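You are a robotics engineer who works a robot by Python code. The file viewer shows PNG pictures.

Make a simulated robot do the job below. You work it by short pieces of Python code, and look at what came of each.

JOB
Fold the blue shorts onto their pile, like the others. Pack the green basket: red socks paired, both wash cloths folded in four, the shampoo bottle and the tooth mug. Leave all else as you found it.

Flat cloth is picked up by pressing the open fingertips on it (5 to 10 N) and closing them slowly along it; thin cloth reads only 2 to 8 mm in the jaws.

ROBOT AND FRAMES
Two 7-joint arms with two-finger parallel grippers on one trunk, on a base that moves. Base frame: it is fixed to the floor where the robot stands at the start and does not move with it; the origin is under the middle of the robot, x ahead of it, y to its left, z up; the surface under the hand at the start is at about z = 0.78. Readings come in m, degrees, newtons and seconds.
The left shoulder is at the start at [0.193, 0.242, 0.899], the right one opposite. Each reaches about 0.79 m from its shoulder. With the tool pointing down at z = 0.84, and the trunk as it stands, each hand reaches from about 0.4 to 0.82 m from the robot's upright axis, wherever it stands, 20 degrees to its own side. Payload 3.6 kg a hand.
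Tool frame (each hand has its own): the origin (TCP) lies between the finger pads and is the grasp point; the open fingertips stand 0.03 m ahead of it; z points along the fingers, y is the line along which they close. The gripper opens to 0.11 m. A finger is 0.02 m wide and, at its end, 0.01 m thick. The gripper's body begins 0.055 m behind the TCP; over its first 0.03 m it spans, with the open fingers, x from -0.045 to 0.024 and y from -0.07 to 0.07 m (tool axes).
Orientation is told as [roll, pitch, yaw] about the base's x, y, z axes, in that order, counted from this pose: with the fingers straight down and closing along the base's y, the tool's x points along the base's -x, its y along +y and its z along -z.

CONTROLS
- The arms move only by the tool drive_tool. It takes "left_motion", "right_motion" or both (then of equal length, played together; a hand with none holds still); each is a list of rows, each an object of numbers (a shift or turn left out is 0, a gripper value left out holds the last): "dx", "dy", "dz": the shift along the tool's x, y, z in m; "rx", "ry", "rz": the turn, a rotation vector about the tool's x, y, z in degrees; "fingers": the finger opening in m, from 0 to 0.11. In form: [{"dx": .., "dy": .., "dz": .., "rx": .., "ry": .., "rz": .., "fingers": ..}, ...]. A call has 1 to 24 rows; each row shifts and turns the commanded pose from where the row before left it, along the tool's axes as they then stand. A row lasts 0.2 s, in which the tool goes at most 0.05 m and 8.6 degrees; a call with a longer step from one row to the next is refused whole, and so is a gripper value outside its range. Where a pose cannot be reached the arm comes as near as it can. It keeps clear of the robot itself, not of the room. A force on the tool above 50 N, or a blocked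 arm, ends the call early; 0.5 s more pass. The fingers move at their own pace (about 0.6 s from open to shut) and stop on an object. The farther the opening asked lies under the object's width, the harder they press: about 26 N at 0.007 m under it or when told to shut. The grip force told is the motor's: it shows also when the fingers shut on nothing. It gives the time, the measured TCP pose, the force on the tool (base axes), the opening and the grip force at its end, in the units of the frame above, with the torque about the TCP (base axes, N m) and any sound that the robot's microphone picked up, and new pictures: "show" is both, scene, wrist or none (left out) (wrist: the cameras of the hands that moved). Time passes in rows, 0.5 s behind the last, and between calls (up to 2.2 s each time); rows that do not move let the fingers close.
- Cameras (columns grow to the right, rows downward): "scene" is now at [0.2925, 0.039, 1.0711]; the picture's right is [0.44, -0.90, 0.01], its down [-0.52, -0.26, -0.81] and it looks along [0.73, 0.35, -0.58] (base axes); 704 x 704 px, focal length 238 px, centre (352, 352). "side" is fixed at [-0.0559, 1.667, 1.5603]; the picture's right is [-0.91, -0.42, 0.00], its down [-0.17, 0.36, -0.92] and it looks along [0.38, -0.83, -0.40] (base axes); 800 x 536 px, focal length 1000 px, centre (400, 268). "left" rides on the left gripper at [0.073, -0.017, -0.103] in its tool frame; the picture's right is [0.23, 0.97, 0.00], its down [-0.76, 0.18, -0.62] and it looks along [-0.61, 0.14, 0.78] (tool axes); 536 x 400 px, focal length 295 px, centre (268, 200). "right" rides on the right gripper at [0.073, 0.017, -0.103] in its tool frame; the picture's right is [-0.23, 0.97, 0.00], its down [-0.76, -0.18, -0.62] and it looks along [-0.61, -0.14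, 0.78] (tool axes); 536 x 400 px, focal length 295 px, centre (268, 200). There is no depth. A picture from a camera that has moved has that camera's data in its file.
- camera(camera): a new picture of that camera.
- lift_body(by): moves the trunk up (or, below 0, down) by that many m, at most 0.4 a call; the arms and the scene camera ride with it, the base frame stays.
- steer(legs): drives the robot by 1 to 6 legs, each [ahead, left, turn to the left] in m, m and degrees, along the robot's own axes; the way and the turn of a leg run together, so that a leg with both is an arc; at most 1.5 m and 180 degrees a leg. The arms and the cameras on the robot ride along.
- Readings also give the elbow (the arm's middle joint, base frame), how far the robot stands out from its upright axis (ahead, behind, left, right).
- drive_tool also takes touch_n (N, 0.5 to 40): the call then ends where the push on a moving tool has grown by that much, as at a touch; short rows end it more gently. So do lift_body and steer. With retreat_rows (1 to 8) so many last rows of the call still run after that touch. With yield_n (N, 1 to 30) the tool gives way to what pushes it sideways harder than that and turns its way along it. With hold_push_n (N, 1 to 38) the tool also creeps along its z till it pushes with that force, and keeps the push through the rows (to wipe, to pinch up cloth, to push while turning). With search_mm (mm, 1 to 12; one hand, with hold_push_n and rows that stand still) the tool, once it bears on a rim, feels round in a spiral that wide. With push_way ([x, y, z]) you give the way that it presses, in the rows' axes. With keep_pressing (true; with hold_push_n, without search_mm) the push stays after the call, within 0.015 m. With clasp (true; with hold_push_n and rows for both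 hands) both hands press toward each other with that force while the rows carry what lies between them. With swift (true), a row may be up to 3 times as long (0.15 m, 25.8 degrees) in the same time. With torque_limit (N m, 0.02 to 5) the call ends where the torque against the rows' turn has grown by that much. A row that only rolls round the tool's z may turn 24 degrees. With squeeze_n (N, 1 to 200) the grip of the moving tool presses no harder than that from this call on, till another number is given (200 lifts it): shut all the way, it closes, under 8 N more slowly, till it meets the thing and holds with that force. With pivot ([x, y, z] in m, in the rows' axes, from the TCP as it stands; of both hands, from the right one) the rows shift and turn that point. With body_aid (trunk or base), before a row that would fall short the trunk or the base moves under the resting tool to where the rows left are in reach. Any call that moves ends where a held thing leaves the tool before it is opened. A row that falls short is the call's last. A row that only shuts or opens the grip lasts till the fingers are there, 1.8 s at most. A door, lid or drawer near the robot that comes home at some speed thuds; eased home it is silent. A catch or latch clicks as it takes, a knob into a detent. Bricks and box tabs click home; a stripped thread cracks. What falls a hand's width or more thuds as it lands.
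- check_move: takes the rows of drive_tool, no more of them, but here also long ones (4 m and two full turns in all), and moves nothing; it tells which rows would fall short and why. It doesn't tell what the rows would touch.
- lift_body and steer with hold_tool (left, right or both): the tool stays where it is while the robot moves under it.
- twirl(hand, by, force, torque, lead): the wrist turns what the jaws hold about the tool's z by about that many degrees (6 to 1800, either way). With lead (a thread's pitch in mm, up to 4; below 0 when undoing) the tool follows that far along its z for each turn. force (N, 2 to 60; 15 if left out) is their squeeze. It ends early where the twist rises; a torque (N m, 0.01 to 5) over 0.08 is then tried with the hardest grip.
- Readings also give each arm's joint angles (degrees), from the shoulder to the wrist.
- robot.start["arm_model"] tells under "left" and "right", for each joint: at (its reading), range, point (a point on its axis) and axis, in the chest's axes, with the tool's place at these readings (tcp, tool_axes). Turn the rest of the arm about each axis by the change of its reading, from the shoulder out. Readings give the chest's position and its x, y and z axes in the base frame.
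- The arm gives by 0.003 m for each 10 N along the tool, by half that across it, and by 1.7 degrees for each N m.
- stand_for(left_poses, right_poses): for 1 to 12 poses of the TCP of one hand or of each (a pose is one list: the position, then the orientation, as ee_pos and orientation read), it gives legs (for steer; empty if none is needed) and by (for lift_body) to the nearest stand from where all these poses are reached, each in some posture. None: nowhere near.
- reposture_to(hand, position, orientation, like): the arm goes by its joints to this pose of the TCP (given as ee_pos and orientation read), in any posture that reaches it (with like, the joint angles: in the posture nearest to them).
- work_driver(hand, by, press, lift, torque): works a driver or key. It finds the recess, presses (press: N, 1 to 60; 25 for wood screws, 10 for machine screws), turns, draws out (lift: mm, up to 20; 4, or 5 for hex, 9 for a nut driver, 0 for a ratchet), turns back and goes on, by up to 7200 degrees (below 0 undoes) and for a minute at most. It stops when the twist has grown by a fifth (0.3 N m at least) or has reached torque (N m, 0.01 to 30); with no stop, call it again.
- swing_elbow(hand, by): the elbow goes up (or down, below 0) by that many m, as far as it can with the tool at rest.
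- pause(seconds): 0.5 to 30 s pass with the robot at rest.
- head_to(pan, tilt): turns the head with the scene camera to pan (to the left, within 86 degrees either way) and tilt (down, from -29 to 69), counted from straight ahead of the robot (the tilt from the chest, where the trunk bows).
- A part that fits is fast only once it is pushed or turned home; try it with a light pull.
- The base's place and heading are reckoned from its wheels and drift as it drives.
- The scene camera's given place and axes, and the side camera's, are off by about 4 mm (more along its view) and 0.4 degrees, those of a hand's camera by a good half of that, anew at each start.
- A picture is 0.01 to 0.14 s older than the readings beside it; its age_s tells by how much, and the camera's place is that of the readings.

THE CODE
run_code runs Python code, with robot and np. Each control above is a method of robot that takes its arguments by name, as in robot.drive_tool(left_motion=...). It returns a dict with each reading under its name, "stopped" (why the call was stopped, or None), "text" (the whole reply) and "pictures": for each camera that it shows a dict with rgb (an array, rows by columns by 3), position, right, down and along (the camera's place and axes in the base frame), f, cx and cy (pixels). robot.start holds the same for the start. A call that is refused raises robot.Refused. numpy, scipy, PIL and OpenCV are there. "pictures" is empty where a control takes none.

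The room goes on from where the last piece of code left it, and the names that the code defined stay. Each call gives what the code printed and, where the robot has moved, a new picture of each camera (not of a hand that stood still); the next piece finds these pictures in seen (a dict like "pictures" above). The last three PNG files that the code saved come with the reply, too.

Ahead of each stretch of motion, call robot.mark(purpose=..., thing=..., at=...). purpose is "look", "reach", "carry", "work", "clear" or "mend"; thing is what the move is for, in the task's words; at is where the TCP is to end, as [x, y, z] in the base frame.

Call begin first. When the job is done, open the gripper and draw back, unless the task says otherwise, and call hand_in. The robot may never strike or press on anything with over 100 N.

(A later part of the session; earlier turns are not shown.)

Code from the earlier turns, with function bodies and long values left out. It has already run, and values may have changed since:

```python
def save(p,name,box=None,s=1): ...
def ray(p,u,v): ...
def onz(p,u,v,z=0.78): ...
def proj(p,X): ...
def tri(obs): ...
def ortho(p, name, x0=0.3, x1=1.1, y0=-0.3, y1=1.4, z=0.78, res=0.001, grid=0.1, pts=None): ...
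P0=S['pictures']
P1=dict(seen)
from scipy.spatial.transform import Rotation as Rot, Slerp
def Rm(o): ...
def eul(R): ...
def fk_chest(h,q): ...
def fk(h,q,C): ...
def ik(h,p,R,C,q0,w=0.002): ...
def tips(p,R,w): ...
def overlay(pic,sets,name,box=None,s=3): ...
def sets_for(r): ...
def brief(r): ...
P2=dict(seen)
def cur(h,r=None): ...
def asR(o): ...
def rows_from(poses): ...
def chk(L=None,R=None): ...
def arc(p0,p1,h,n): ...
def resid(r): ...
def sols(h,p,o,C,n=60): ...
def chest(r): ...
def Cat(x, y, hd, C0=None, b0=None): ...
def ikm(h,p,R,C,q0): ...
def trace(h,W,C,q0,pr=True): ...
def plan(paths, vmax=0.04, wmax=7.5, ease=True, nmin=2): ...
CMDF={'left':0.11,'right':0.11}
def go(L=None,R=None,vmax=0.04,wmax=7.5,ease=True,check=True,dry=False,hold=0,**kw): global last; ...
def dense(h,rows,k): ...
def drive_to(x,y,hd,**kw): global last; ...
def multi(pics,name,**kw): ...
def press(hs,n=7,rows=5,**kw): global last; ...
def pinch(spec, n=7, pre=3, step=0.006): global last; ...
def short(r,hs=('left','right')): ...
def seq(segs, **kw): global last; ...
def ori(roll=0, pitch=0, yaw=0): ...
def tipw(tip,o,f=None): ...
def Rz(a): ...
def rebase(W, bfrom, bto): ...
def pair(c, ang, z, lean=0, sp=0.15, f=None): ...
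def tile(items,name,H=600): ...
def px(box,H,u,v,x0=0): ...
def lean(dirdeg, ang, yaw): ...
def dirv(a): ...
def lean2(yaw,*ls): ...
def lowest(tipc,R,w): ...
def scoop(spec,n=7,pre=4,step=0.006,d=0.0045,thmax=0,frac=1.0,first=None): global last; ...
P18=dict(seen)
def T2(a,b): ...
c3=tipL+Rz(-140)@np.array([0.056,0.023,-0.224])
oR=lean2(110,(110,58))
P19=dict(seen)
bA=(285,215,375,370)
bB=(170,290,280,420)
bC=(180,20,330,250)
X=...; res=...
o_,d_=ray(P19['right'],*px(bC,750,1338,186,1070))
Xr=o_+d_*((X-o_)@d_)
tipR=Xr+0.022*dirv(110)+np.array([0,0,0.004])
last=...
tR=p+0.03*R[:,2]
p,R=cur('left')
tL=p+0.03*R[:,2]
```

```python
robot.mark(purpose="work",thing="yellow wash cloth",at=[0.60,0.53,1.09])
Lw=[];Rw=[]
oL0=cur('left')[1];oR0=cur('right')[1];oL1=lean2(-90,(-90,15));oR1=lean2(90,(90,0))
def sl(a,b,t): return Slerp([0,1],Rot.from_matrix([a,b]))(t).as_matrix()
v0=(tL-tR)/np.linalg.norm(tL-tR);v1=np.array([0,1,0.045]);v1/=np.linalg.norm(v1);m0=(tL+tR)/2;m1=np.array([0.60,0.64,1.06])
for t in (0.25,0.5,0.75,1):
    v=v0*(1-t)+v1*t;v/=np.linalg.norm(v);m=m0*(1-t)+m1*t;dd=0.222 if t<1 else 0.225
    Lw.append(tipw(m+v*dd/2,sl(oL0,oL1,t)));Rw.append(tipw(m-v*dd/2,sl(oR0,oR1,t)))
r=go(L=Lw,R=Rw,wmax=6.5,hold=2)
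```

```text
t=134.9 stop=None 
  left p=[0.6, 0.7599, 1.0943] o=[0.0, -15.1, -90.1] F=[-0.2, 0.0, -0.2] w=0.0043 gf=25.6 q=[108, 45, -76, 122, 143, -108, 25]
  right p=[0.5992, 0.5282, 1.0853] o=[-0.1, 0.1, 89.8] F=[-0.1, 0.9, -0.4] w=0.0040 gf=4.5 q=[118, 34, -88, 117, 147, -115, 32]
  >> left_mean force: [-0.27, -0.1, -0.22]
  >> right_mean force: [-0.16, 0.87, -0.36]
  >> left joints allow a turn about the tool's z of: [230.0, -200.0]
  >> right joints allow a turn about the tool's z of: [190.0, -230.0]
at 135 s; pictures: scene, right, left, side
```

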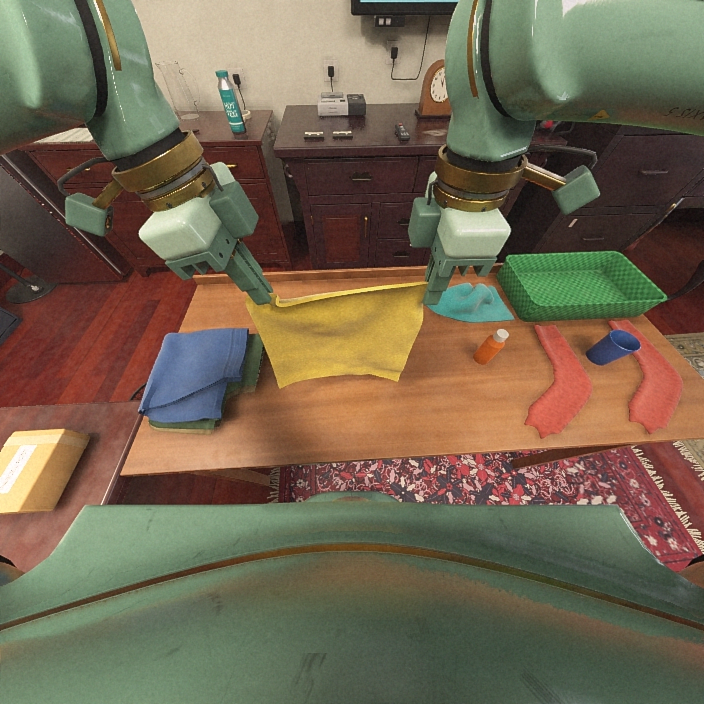

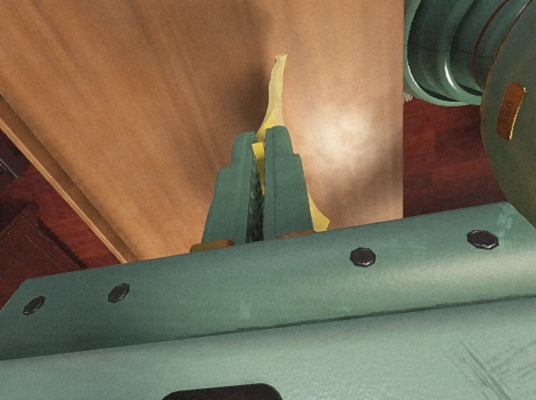

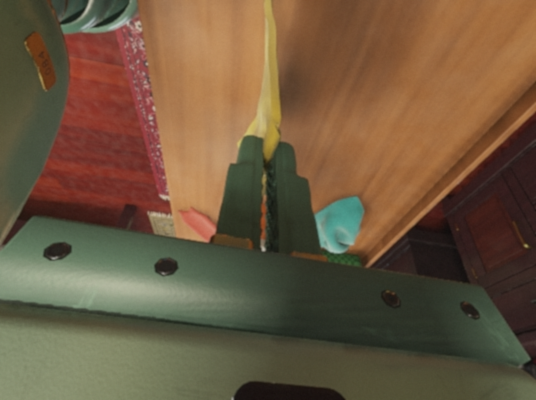

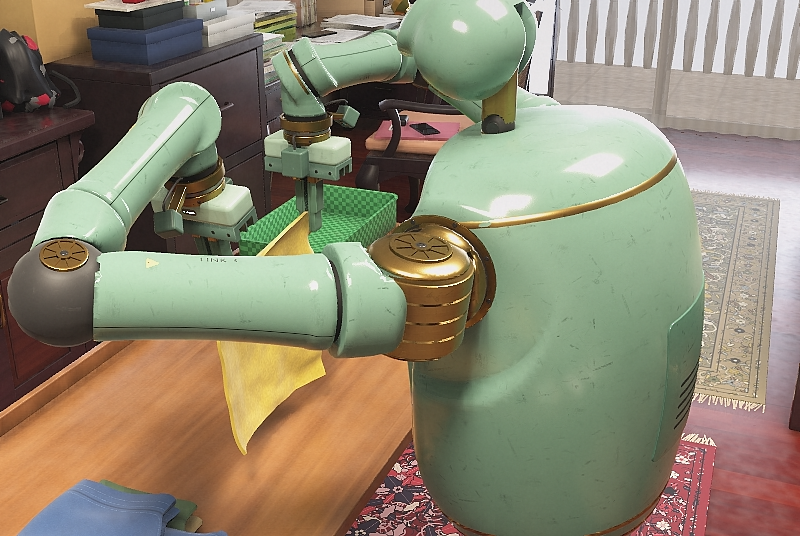

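```python
P20=dict(seen)
print(tri([(P20['scene'],279.5,388),(P20['side'],244.5,455)]))
print(tri([(P20['scene'],398,381.5),(P20['side'],326,374),(P20['right'],281,54)]))
save(P20['scene'],'a.png',(230,265,460,400),5)
```

```text
(array([0.56121878, 0.78580343, 0.84541874]), [array([-0.1, -0.4]), array([0.5, 0.3])])
(array([0.58412179, 0.53345408, 0.82491465]), [array([ 0.4, -1.4]), array([-0.4,  1.1]), array([ 2.4, -0.7])])
at 135 s; pictures: a.png
```

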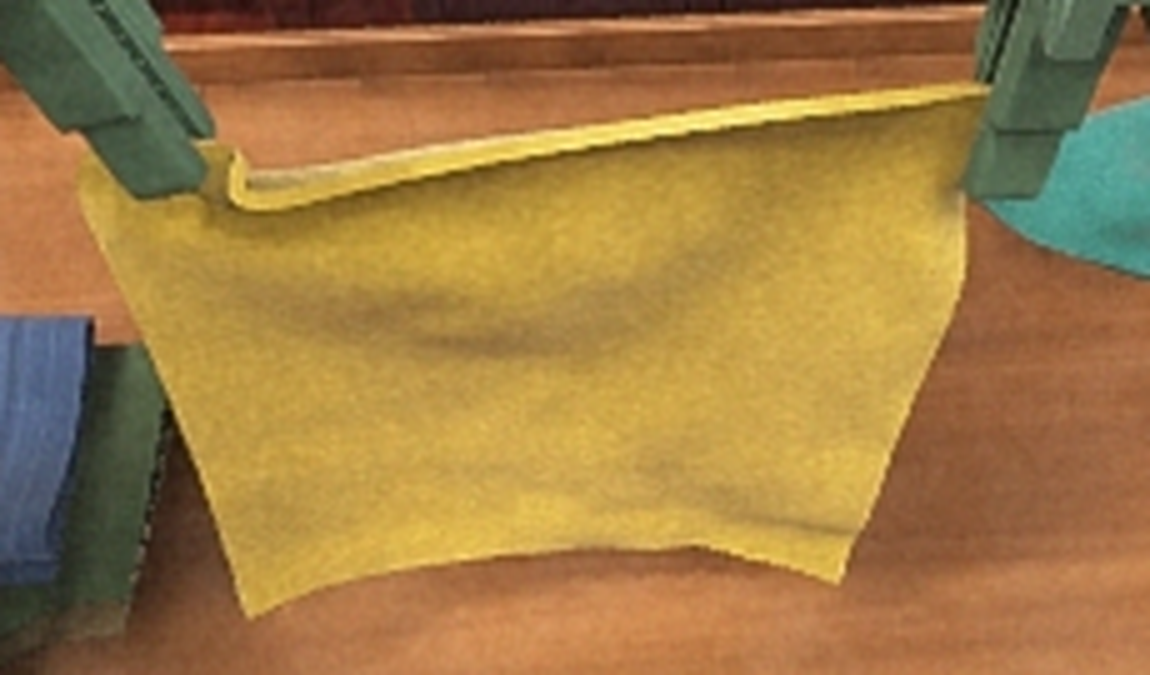

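```python
def hold2(x,z,lean,yl=0.752,yr=0.528,f=None,dzl=-0.004,inl=15,inr=0,xl=0):
    return (tipw([x+xl,yl,z+dzl],lean2(-90,(-90,inl),(0,lean)),f),tipw([x,yr,z],lean2(90,(90,inr),(0,lean)),f))
robot.mark(purpose="work",thing="yellow wash cloth",at=[0.745,0.528,0.93])
st=[hold2(0.585,1.02,0),hold2(0.62,0.985,-5),hold2(0.69,0.935,-8),hold2(0.745,0.892,-3)]
r=go(L=[s[0] for s in st],R=[s[1] for s in st],vmax=0.025)
```

```text
t=137.9 stop=None 
  left p=[0.7469, 0.7609, 0.9172] o=[-2.8, -15.0, -89.0] F=[-0.4, 0.4, -0.3] w=0.0043 gf=26.1 q=[84, 32, -77, 86, 118, -100, -6]
  right p=[0.7462, 0.5285, 0.9213] o=[2.9, 0.1, 90.0] F=[-0.5, 0.5, -0.3] w=0.0040 gf=4.1 q=[92, 22, -88, 80, 121, -110, 2]
  >> left joints allow a turn about the tool's z of: [180.0, -220.0]
  >> right joints allow a turn about the tool's z of: [200.0, -200.0]
at 138 s; pictures: scene, right, left, side
```

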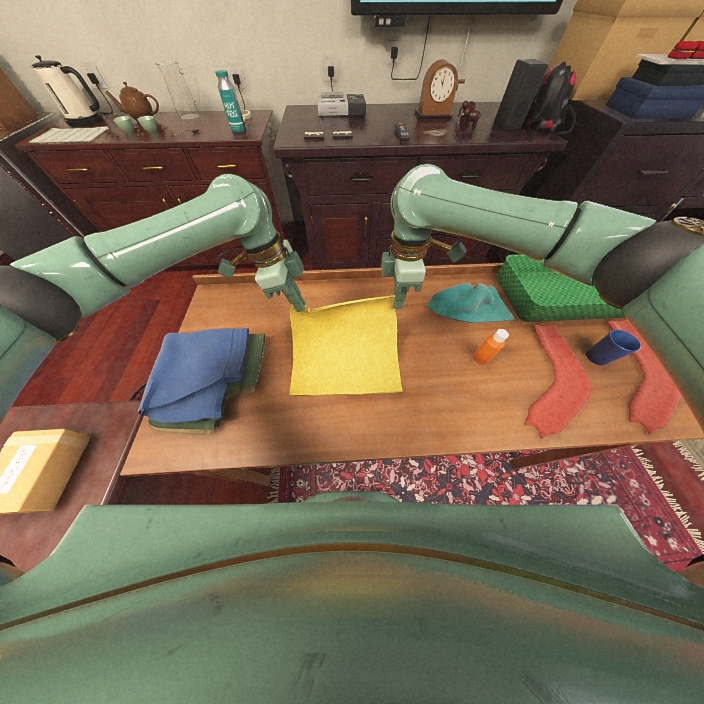

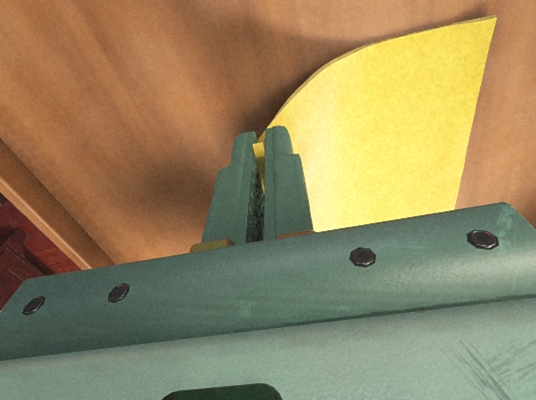

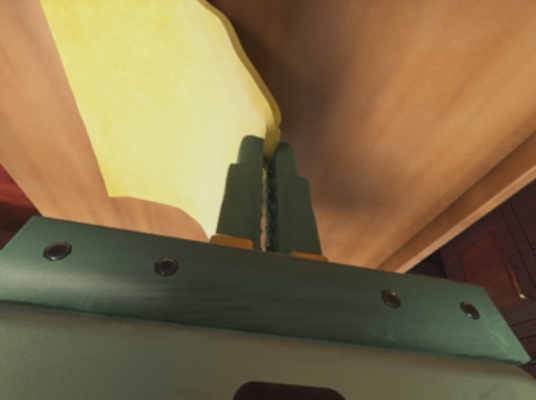

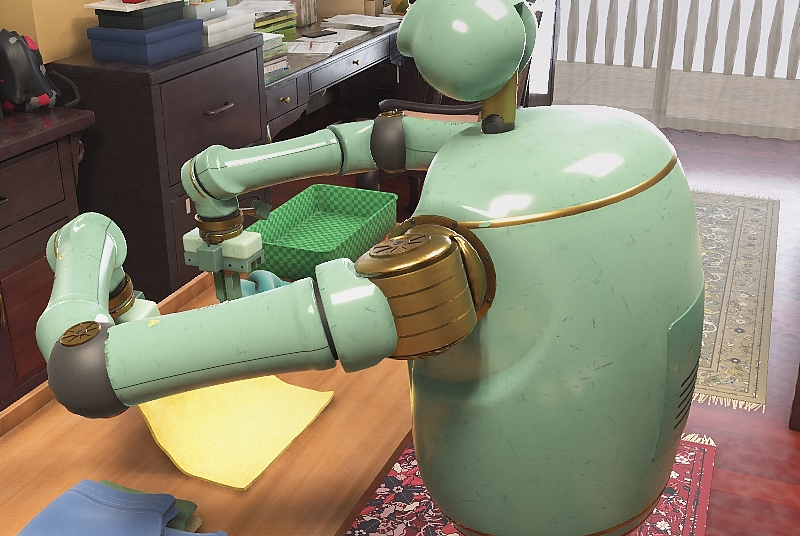

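```python
P21=dict(seen)
print(onz(P21['scene'],290,394.5,0.785),onz(P21['scene'],402,391.5,0.785),onz(P21['right'],497,16,0.785),onz(P21['left'],108,197,0.785))
print(onz(P21['side'],245,489,0.785),onz(P21['side'],334,392,0.785))
```

```text
[0.57041407 0.77839731 0.785     ] [0.57383346 0.51972758 0.785     ] [0.56817182 0.51964267 0.785     ] [0.57588505 0.51021515 0.785     ]
[0.57172931 0.77631946 0.785     ] [0.58259705 0.5121127  0.785     ]
at 138 s; pictures: none, as the robot has not moved
```

```python
robot.mark(purpose="work",thing="yellow wash cloth",at=[0.58,0.527,0.825])
st=[hold2(0.70,0.895,8,0.753,0.527),hold2(0.645,0.87,20,0.754,0.527,inl=12),hold2(0.61,0.83,30,0.755,0.527,inl=10),hold2(0.594,0.80,35,0.755,0.527,dzl=0,inl=8)]
r=go(L=[s[0] for s in st],R=[s[1] for s in st],vmax=0.025,wmax=5)
```

```text
t=141.0 stop=None 
  left p=[0.5776, 0.7595, 0.8243] o=[35.1, -6.8, -94.7] F=[0.7, 0.4, 0.6] w=0.0043 gf=25.9 q=[59, 44, -93, 137, 43, -102, 35]
  right p=[0.5781, 0.527, 0.8243] o=[-34.9, -0.2, 90.3] F=[-0.6, 1.2, -0.1] w=0.0040 gf=4.0 q=[74, 33, -108, 133, 55, -113, 53]
  >> left joints allow a turn about the tool's z of: [250.0, -210.0]
  >> right joints allow a turn about the tool's z of: [210.0, -250.0]
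at 141 s; pictures: scene, right, left, side
```

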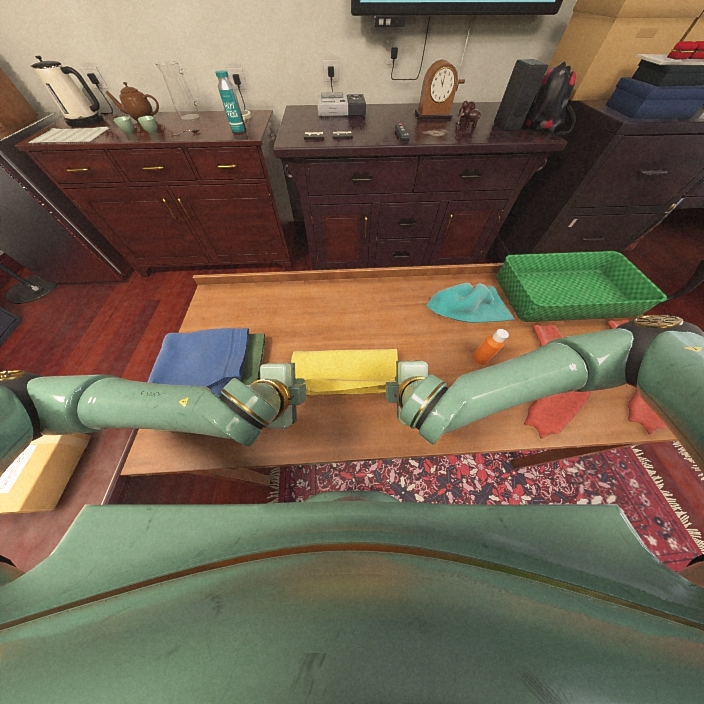

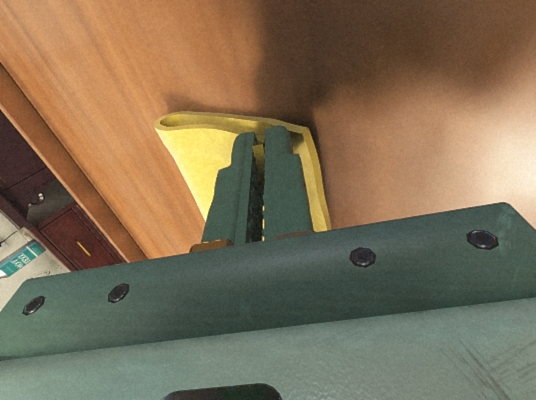

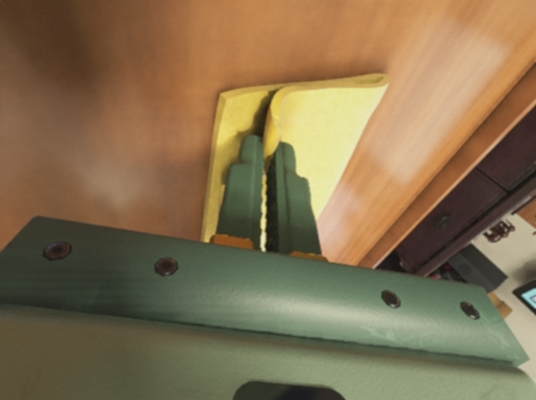

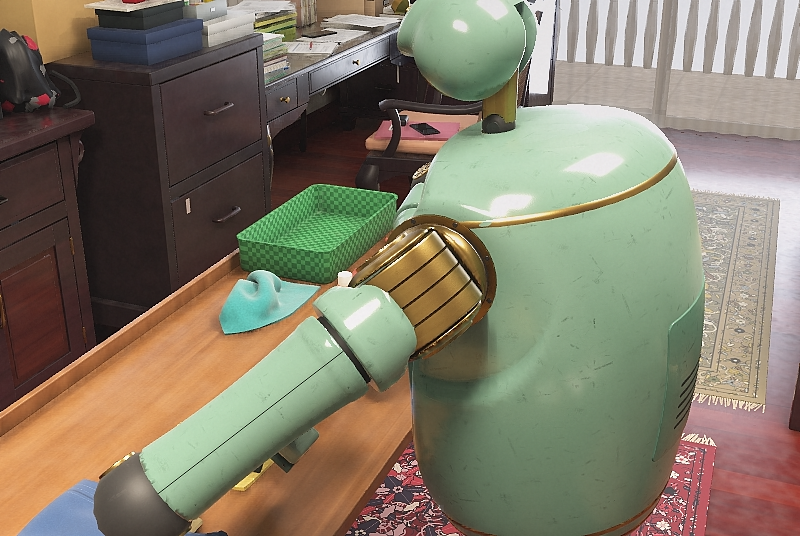

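```python
robot.mark(purpose="clear",thing="yellow wash cloth",at=[0.57,0.53,0.95])
a=hold2(0.594,0.805,35,0.755,0.527,f=0.024,dzl=0,inl=8);b=hold2(0.562,0.822,25,0.765,0.52,f=0.028,dzl=0,inl=8);c=hold2(0.555,0.875,10,0.77,0.515,f=0.04,dzl=0,inl=4)
r=seq([(2,{'left':a[0],'right':a[1]}),(3,{'left':b[0],'right':b[1]}),(3,{'left':c[0],'right':c[1]})])
```

```text
t=143.2 stop=None 
  left p=[0.5492, 0.772, 0.904] o=[10.0, -3.7, -90.7] F=[0.2, 0.5, -0.1] w=0.0403 gf=0.0 q=[77, 44, -84, 140, 99, -114, 42]
  right p=[0.5491, 0.5144, 0.9052] o=[-10.2, 0.0, 89.9] F=[-0.3, 0.2, -0.3] w=0.0400 gf=0.2 q=[88, 38, -95, 138, 101, -110, 45]
  >> left joints allow a turn about the tool's z of: [220.0, -130.0]
  >> right joints allow a turn about the tool's z of: [130.0, -240.0]
at 143 s; pictures: scene, right, left, side
```

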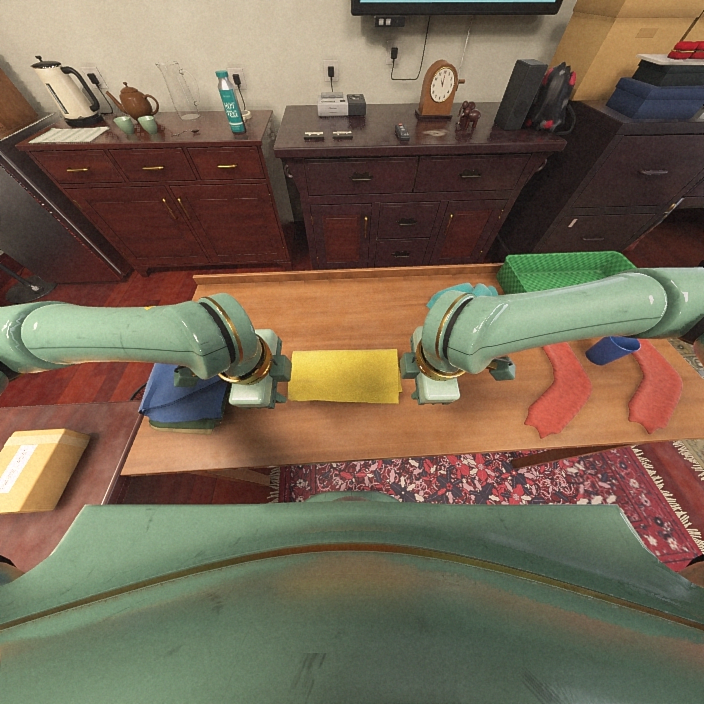

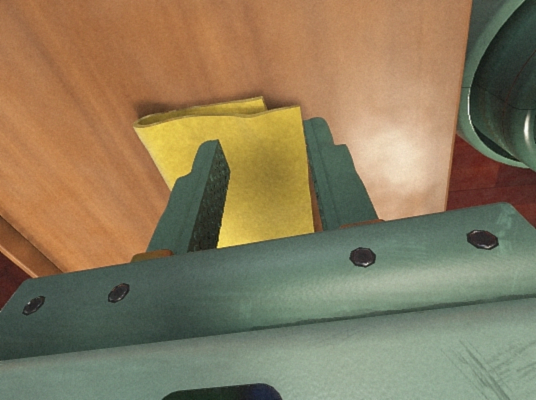

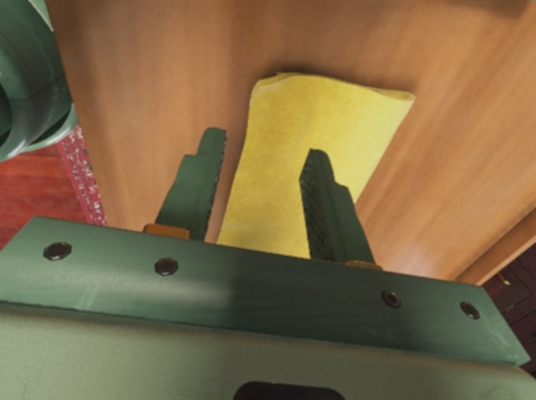

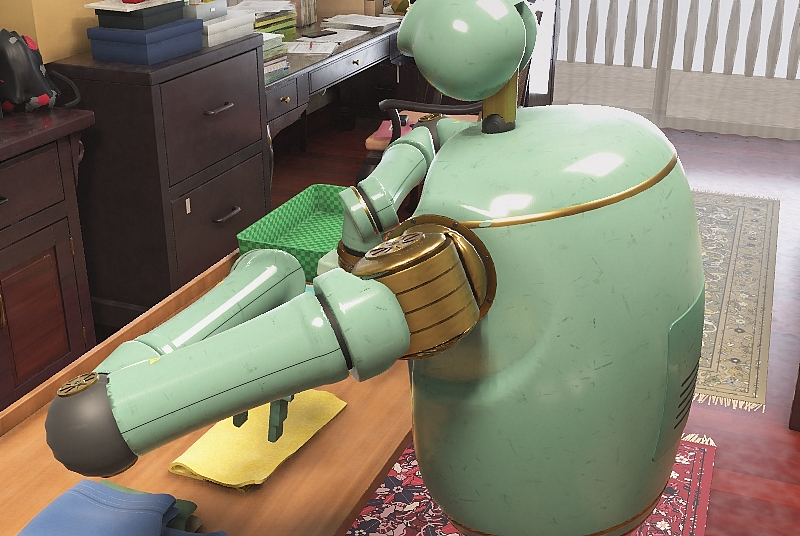

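```python
P22=dict(seen)
multi([P22['scene'],P22['right'],P22['left']],'a.png',x0=0.48,x1=0.75,y0=0.48,y1=0.82,res=0.00066,grid=0.05,z=0.788)
# basket rim corners
print('rim near-left',tri([(P0['side'],828/2.5,150+253/2.5),(P1['scene'],401,358),(P2['scene'],505,290)]))
save(P18['scene'],'b.png',(470,240,704,450),4)
save(P1['scene'],'c.png',(320,320,540,490),5)
```

```text
rim near-left (array([0.79843801, 0.17890225, 0.85742613]), [array([-16.6,  -2. ]), array([-2.3, -2.7]), array([10.9, 11.4])])
at 143 s; pictures: a.png, b.png, c.png
```

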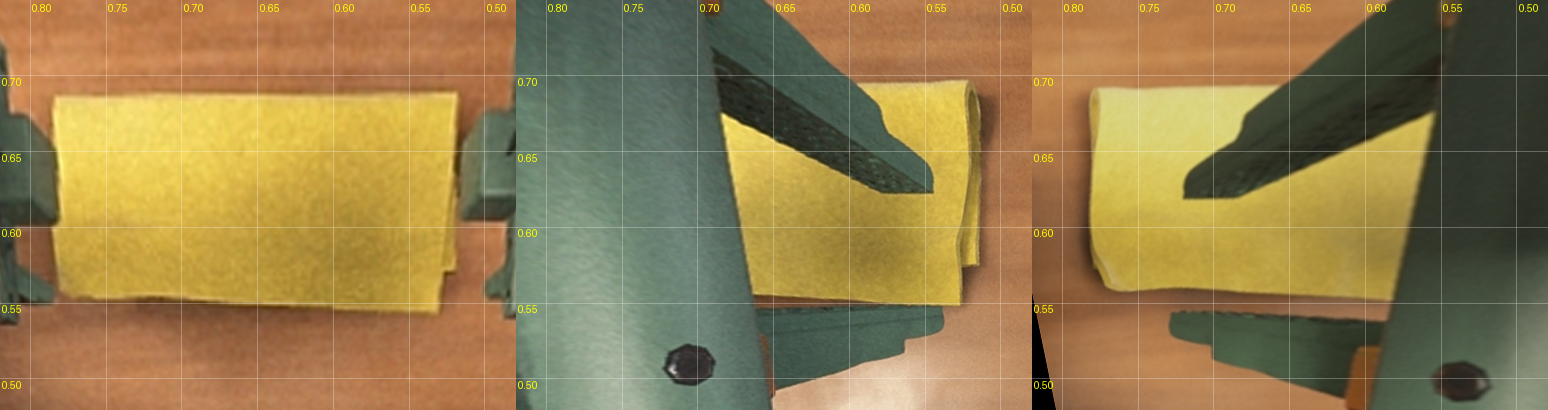

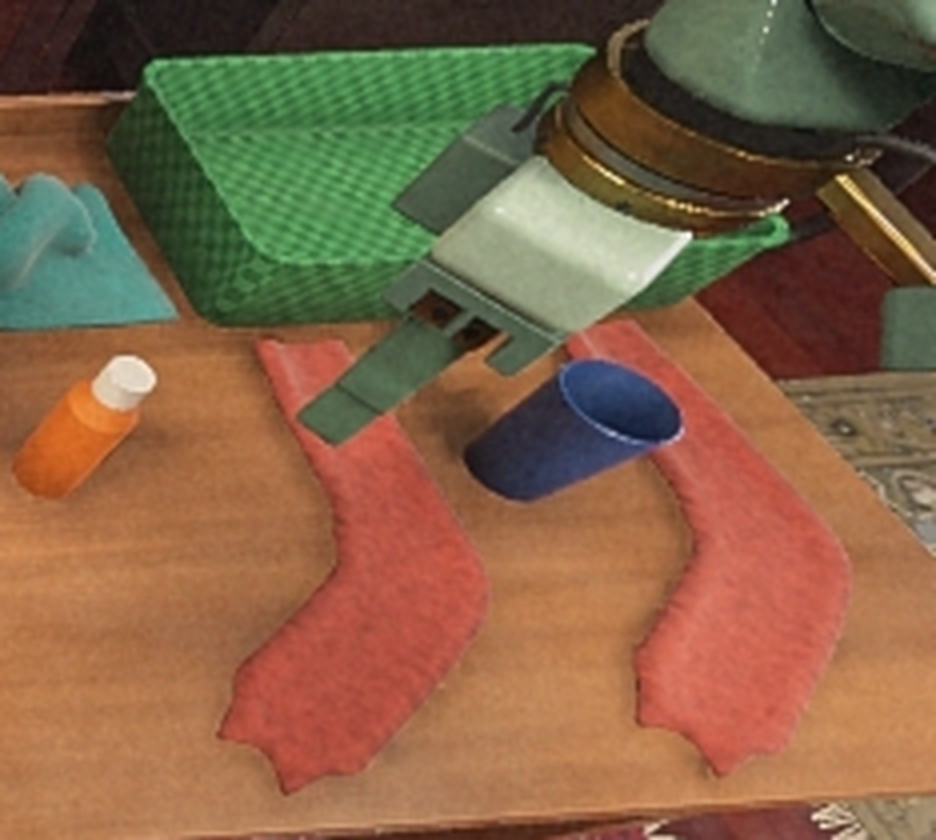

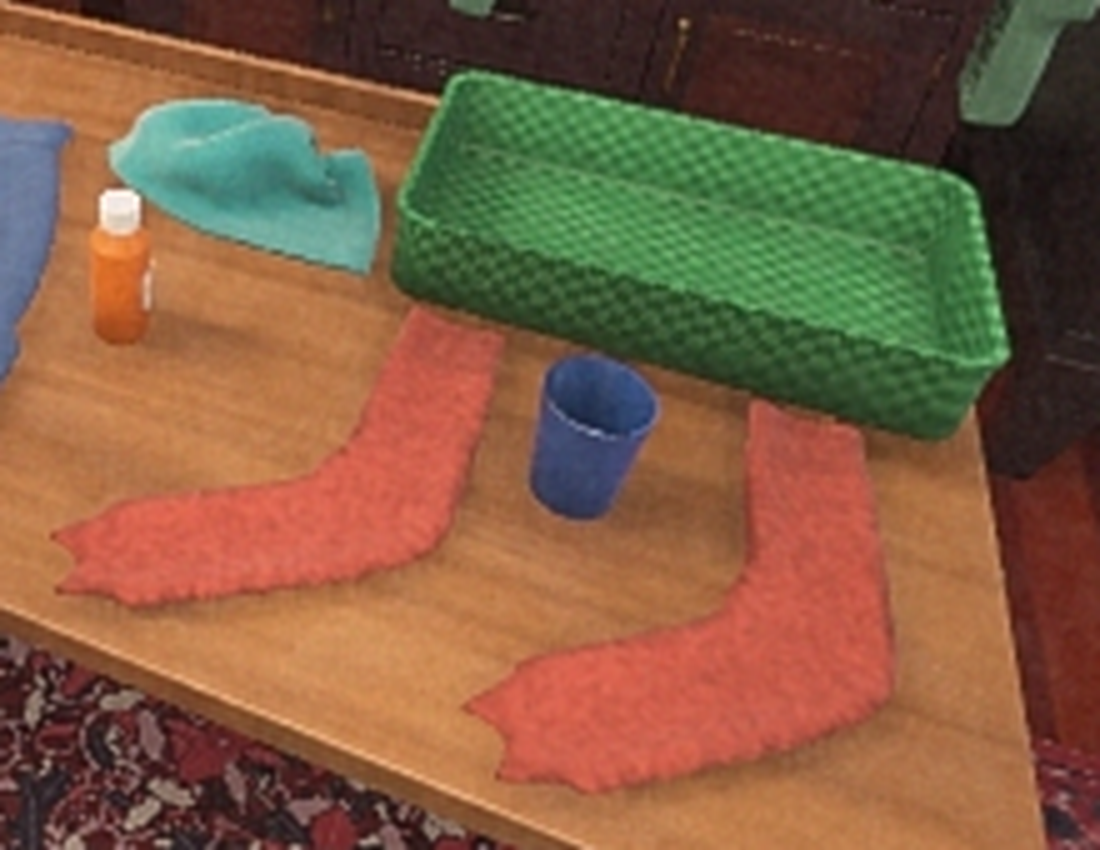

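```python
robot.mark(purpose="work",thing="yellow wash cloth",at=[0.54,0.57,0.813])
def both(xl,xr,z,yl=0.725,yr=0.565,f=0.02): return (tipw([xl,yl,z],[0,0,-90],f),tipw([xr,yr,z],[0,0,90],f))
st=[both(0.528,0.52,0.825,0.735,0.555),both(0.525,0.517,0.7832)]
r=go(L=[s[0] for s in st],R=[s[1] for s in st],vmax=0.025)
st=[both(0.549,0.551,0.7832)]
if r: r=go(L=[s[0] for s in st],R=[s[1] for s in st],vmax=0.009)
```

```text
t=145.0 stop=None 
  left p=[0.5254, 0.7248, 0.8134] o=[0.1, 0.0, -89.9] F=[-0.1, -0.1, -0.1] w=0.0202 gf=0.0 q=[67, 31, -91, 126, 94, -112, 42]
  right p=[0.5166, 0.5658, 0.8127] o=[0.1, 0.0, 89.9] F=[-0.1, 0.0, 0.1] w=0.0194 gf=0.1 q=[76, 27, -100, 125, 93, -104, 43]
  >> left joints allow a turn about the tool's z of: [210.0, -130.0]
  >> right joints allow a turn about the tool's z of: [130.0, -210.0]
t=146.4 stop=None 
  left p=[0.5496, 0.7245, 0.8134] o=[0.1, 0.0, -90.0] F=[-0.2, 0.0, -0.3] w=0.0202 gf=0.0 q=[68, 31, -89, 122, 95, -111, 37]
  right p=[0.5512, 0.5647, 0.8132] o=[0.1, 0.0, 89.9] F=[-0.4, 0.2, 0.0] w=0.0194 gf=0.0 q=[76, 27, -96, 119, 95, -104, 35]
  >> left joints allow a turn about the tool's z of: [210.0, -130.0]
  >> right joints allow a turn about the tool's z of: [130.0, -210.0]
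at 146 s; pictures: scene, right, left, side
```

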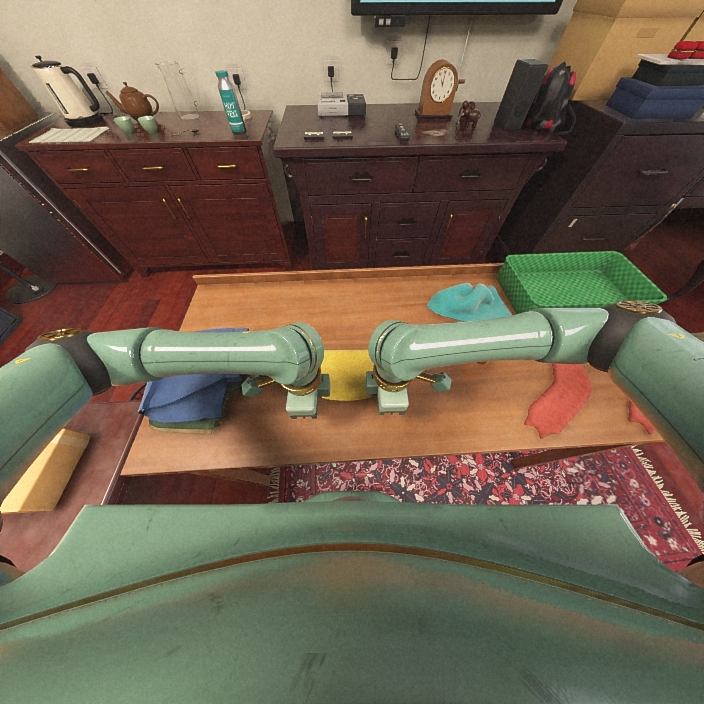

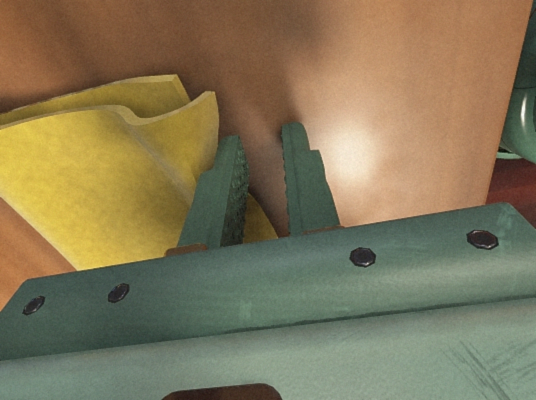

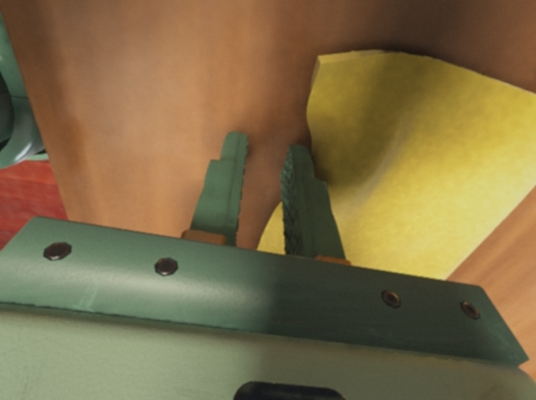

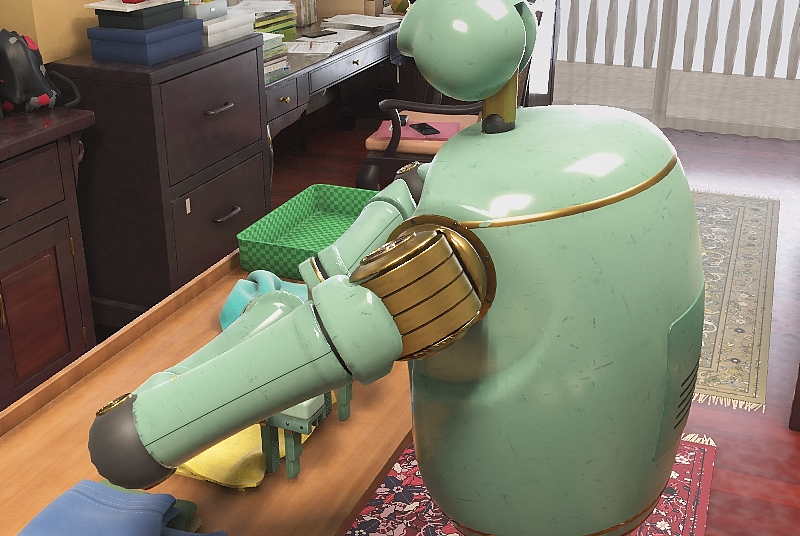

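```python
robot.mark(purpose="clear",thing="yellow wash cloth",at=[0.55,0.52,0.93])
st=[both(0.528,0.522,0.786),both(0.535,0.53,0.84,0.74,0.55),both(0.565,0.565,0.91,0.77,0.51,0.04)]
r=go(L=[s[0] for s in st],R=[s[1] for s in st],vmax=0.03)
P23=dict(scene=robot.camera(camera='scene')['pictures']['scene'],right=robot.camera(camera='right')['pictures']['right'],left=robot.camera(camera='left')['pictures']['left'])
multi([P23['scene'],P23['right'],P23['left']],'a.png',x0=0.48,x1=0.75,y0=0.48,y1=0.82,res=0.00066,grid=0.05,z=0.788)
```

```text
t=148.3 stop=None 
  left p=[0.5648, 0.7702, 0.9399] o=[0.0, 0.0, -90.1] F=[-0.2, -0.2, -0.2] w=0.0400 gf=0.1 q=[86, 40, -82, 131, 121, -118, 40]
  right p=[0.5645, 0.5097, 0.9406] o=[0.0, -0.2, 90.0] F=[-0.4, 0.2, -0.3] w=0.0400 gf=0.0 q=[94, 39, -90, 130, 119, -109, 35]
  >> left joints allow a turn about the tool's z of: [240.0, -170.0]
  >> right joints allow a turn about the tool's z of: [150.0, -240.0]
at 148 s; pictures: scene, right, left, side, a.png
```

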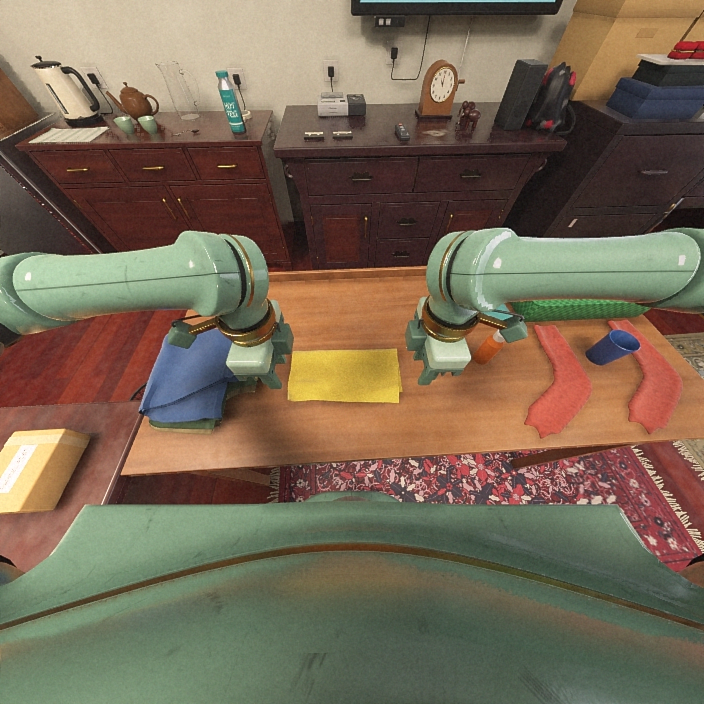

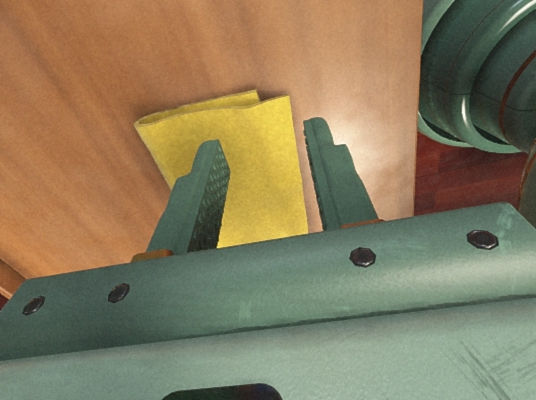

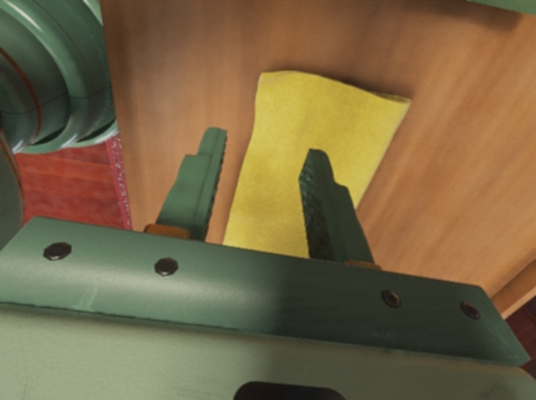

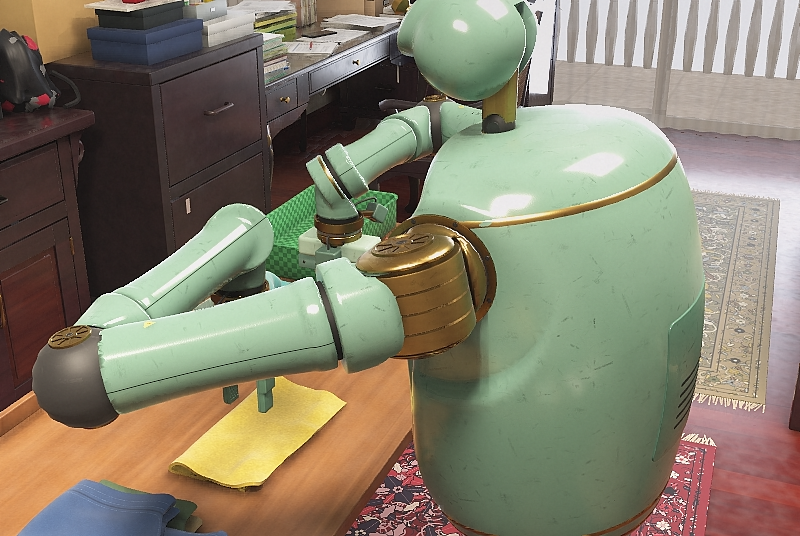

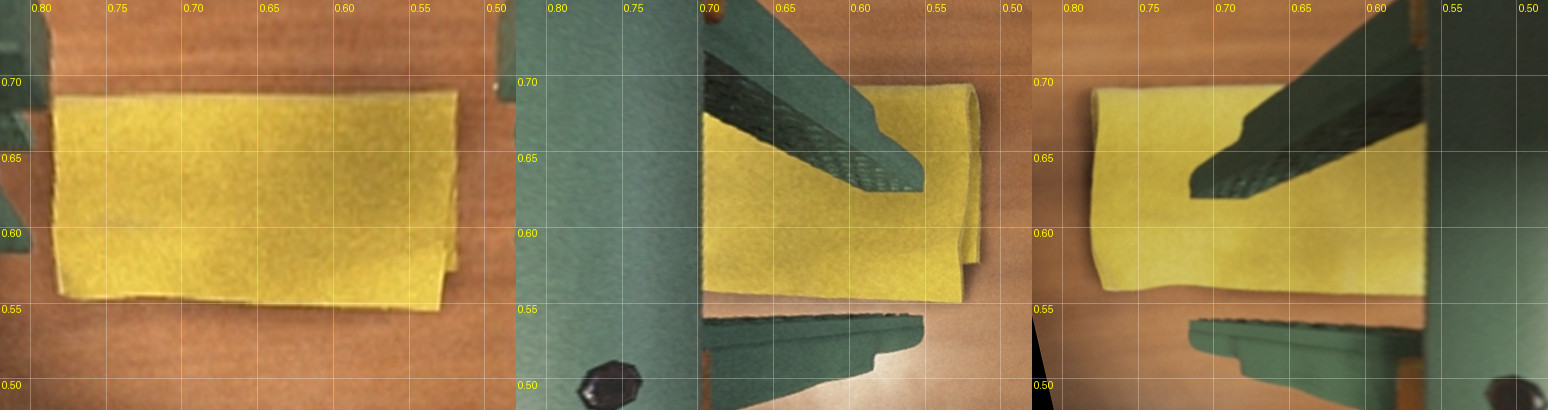

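```python
robot.mark(purpose="reach",thing="red socks",at=[0.565,0.01,0.94])
r=drive_to(0.20,0.14,0)
```

```text
t=151.6 stop=None 
  left p=[0.5569, 0.276, 0.9407] o=[0.2, 0.1, -89.5] F=[-0.3, -0.1, 0.0] w=0.0400 gf=0.1 q=[85, 40, -82, 127, 121, -118, 36]
  right p=[0.5593, 0.014, 0.9414] o=[-0.2, 0.0, 90.5] F=[-0.2, -0.1, 0.0] w=0.0400 gf=0.1 q=[93, 38, -90, 125, 119, -110, 31]
  base [0.1954, 0.1402, -0.4]
at 152 s; pictures: scene, right, left, side
```

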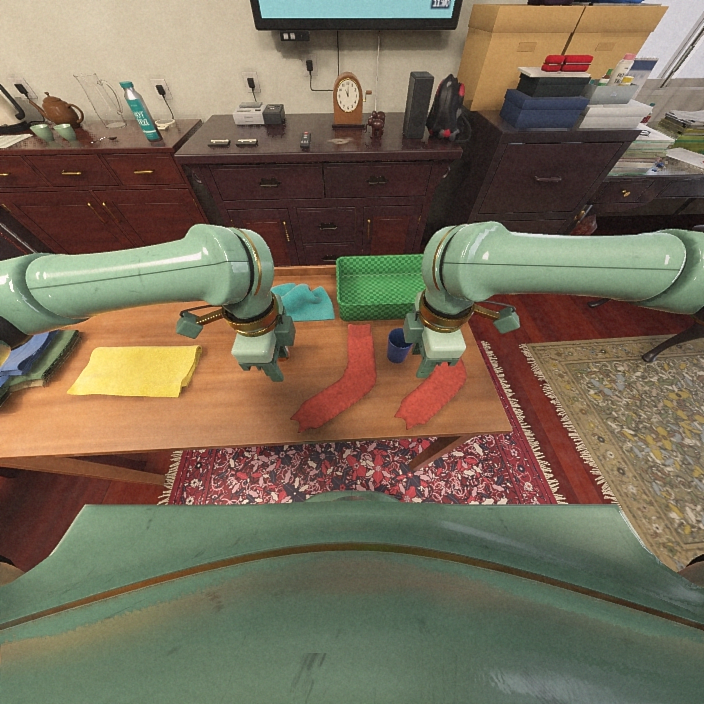

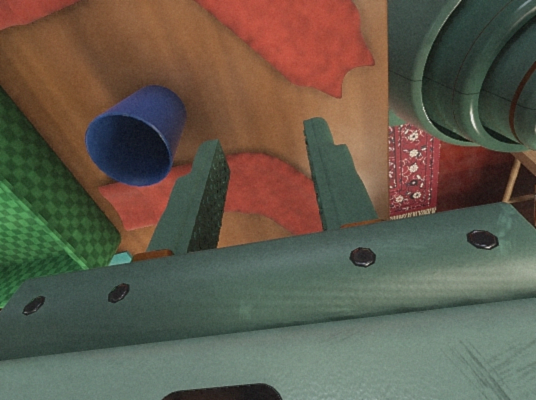

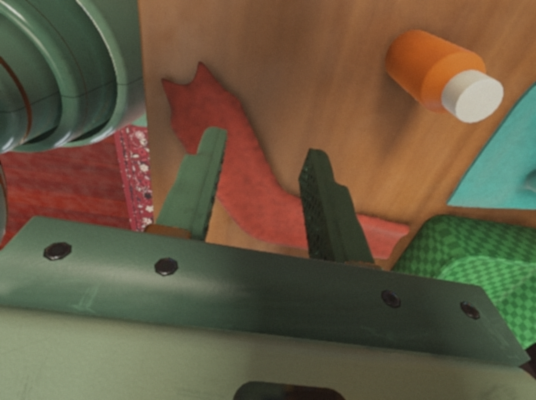

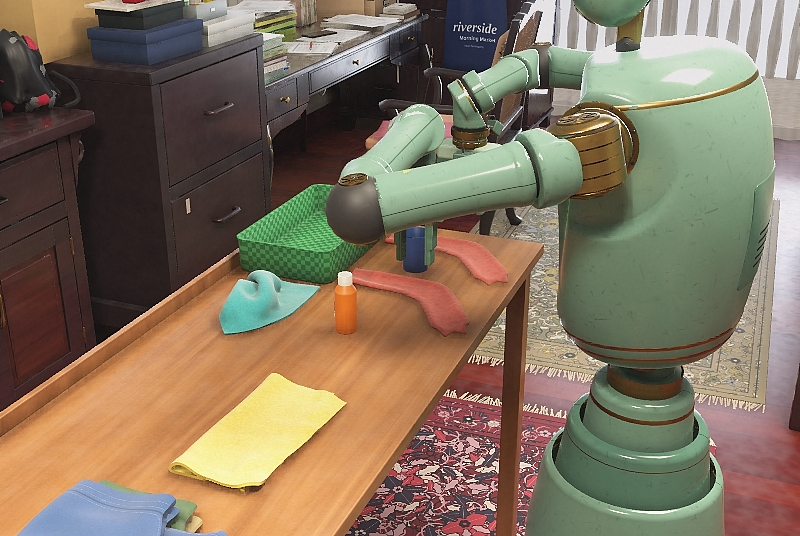

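```python
P24=dict(seen)
multi([P1['scene'],P24['scene']],'a.png',x0=0.42,x1=1.02,y0=-0.22,y1=0.32,res=0.0007,grid=0.05,z=0.786)
for z in (0.85,0.86,0.87):
    pass
multi([P1['scene'],P0['side'],P24['scene']],'b.png',x0=0.72,x1=1.06,y0=-0.24,y1=0.22,res=0.0009,grid=0.05,z=0.86)
```

```text
at 152 s; pictures: a.png, b.png
```

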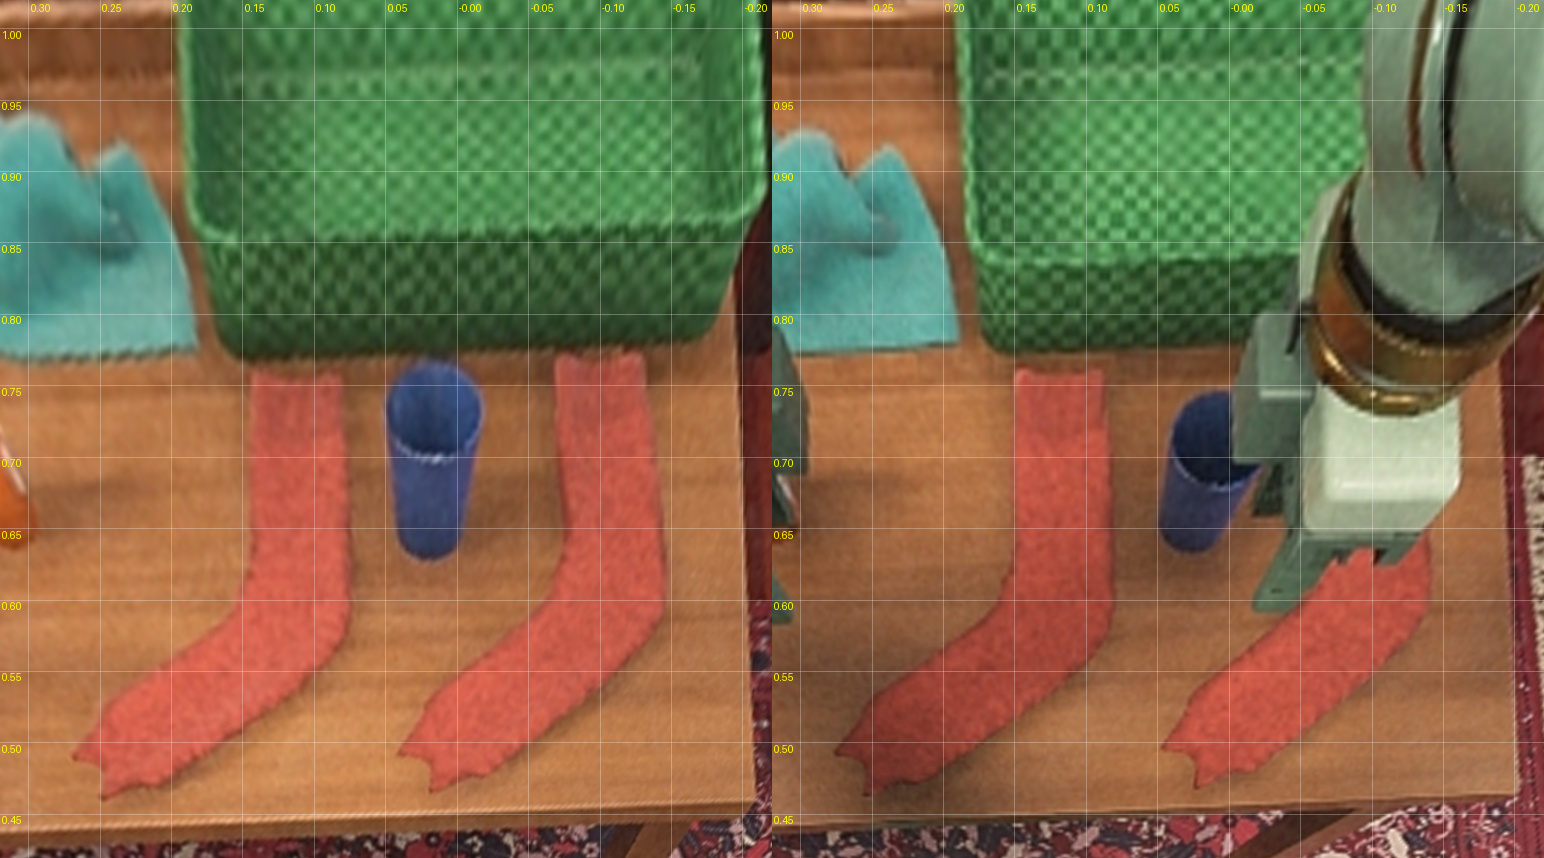

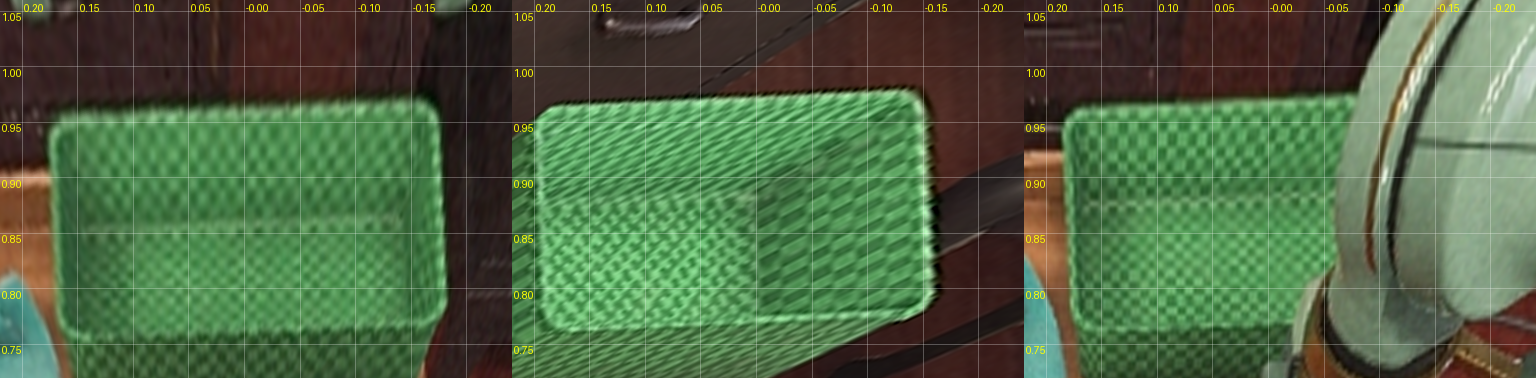

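```python
robot.mark(purpose="reach",thing="red socks",at=[0.735,-0.096,0.82])
r=go(L=[tipw([0.535,0.15,0.91],[0,0,-110],0.04),tipw([0.516,0.02,0.87],[0,0,-138],0.04),tipw([0.514,0.001,0.81],[0,0,-140],0.04)],
     R=[tipw([0.66,-0.08,0.92],[0,0,91],0.04),tipw([0.728,-0.096,0.875],[0,0,92],0.04),tipw([0.733,-0.096,0.81],[0,0,92],0.04)],vmax=0.035)
```

```text
t=155.0 stop=None 
  left p=[0.5162, 0.0012, 0.8391] o=[-0.1, -0.1, -139.8] F=[-0.2, 0.0, -0.1] w=0.0400 gf=0.1 q=[67, -12, -85, 85, 99, -121, -5]
  right p=[0.7348, -0.0967, 0.8384] o=[-0.1, 0.2, 91.9] F=[-0.2, -0.1, 0.2] w=0.0400 gf=0.0 q=[78, 37, -81, 79, 105, -100, -19]
  >> left joints allow a turn about the tool's z of: [170.0, -180.0]
  >> right joints allow a turn about the tool's z of: [190.0, -160.0]
at 155 s; pictures: scene, right, left, side
```

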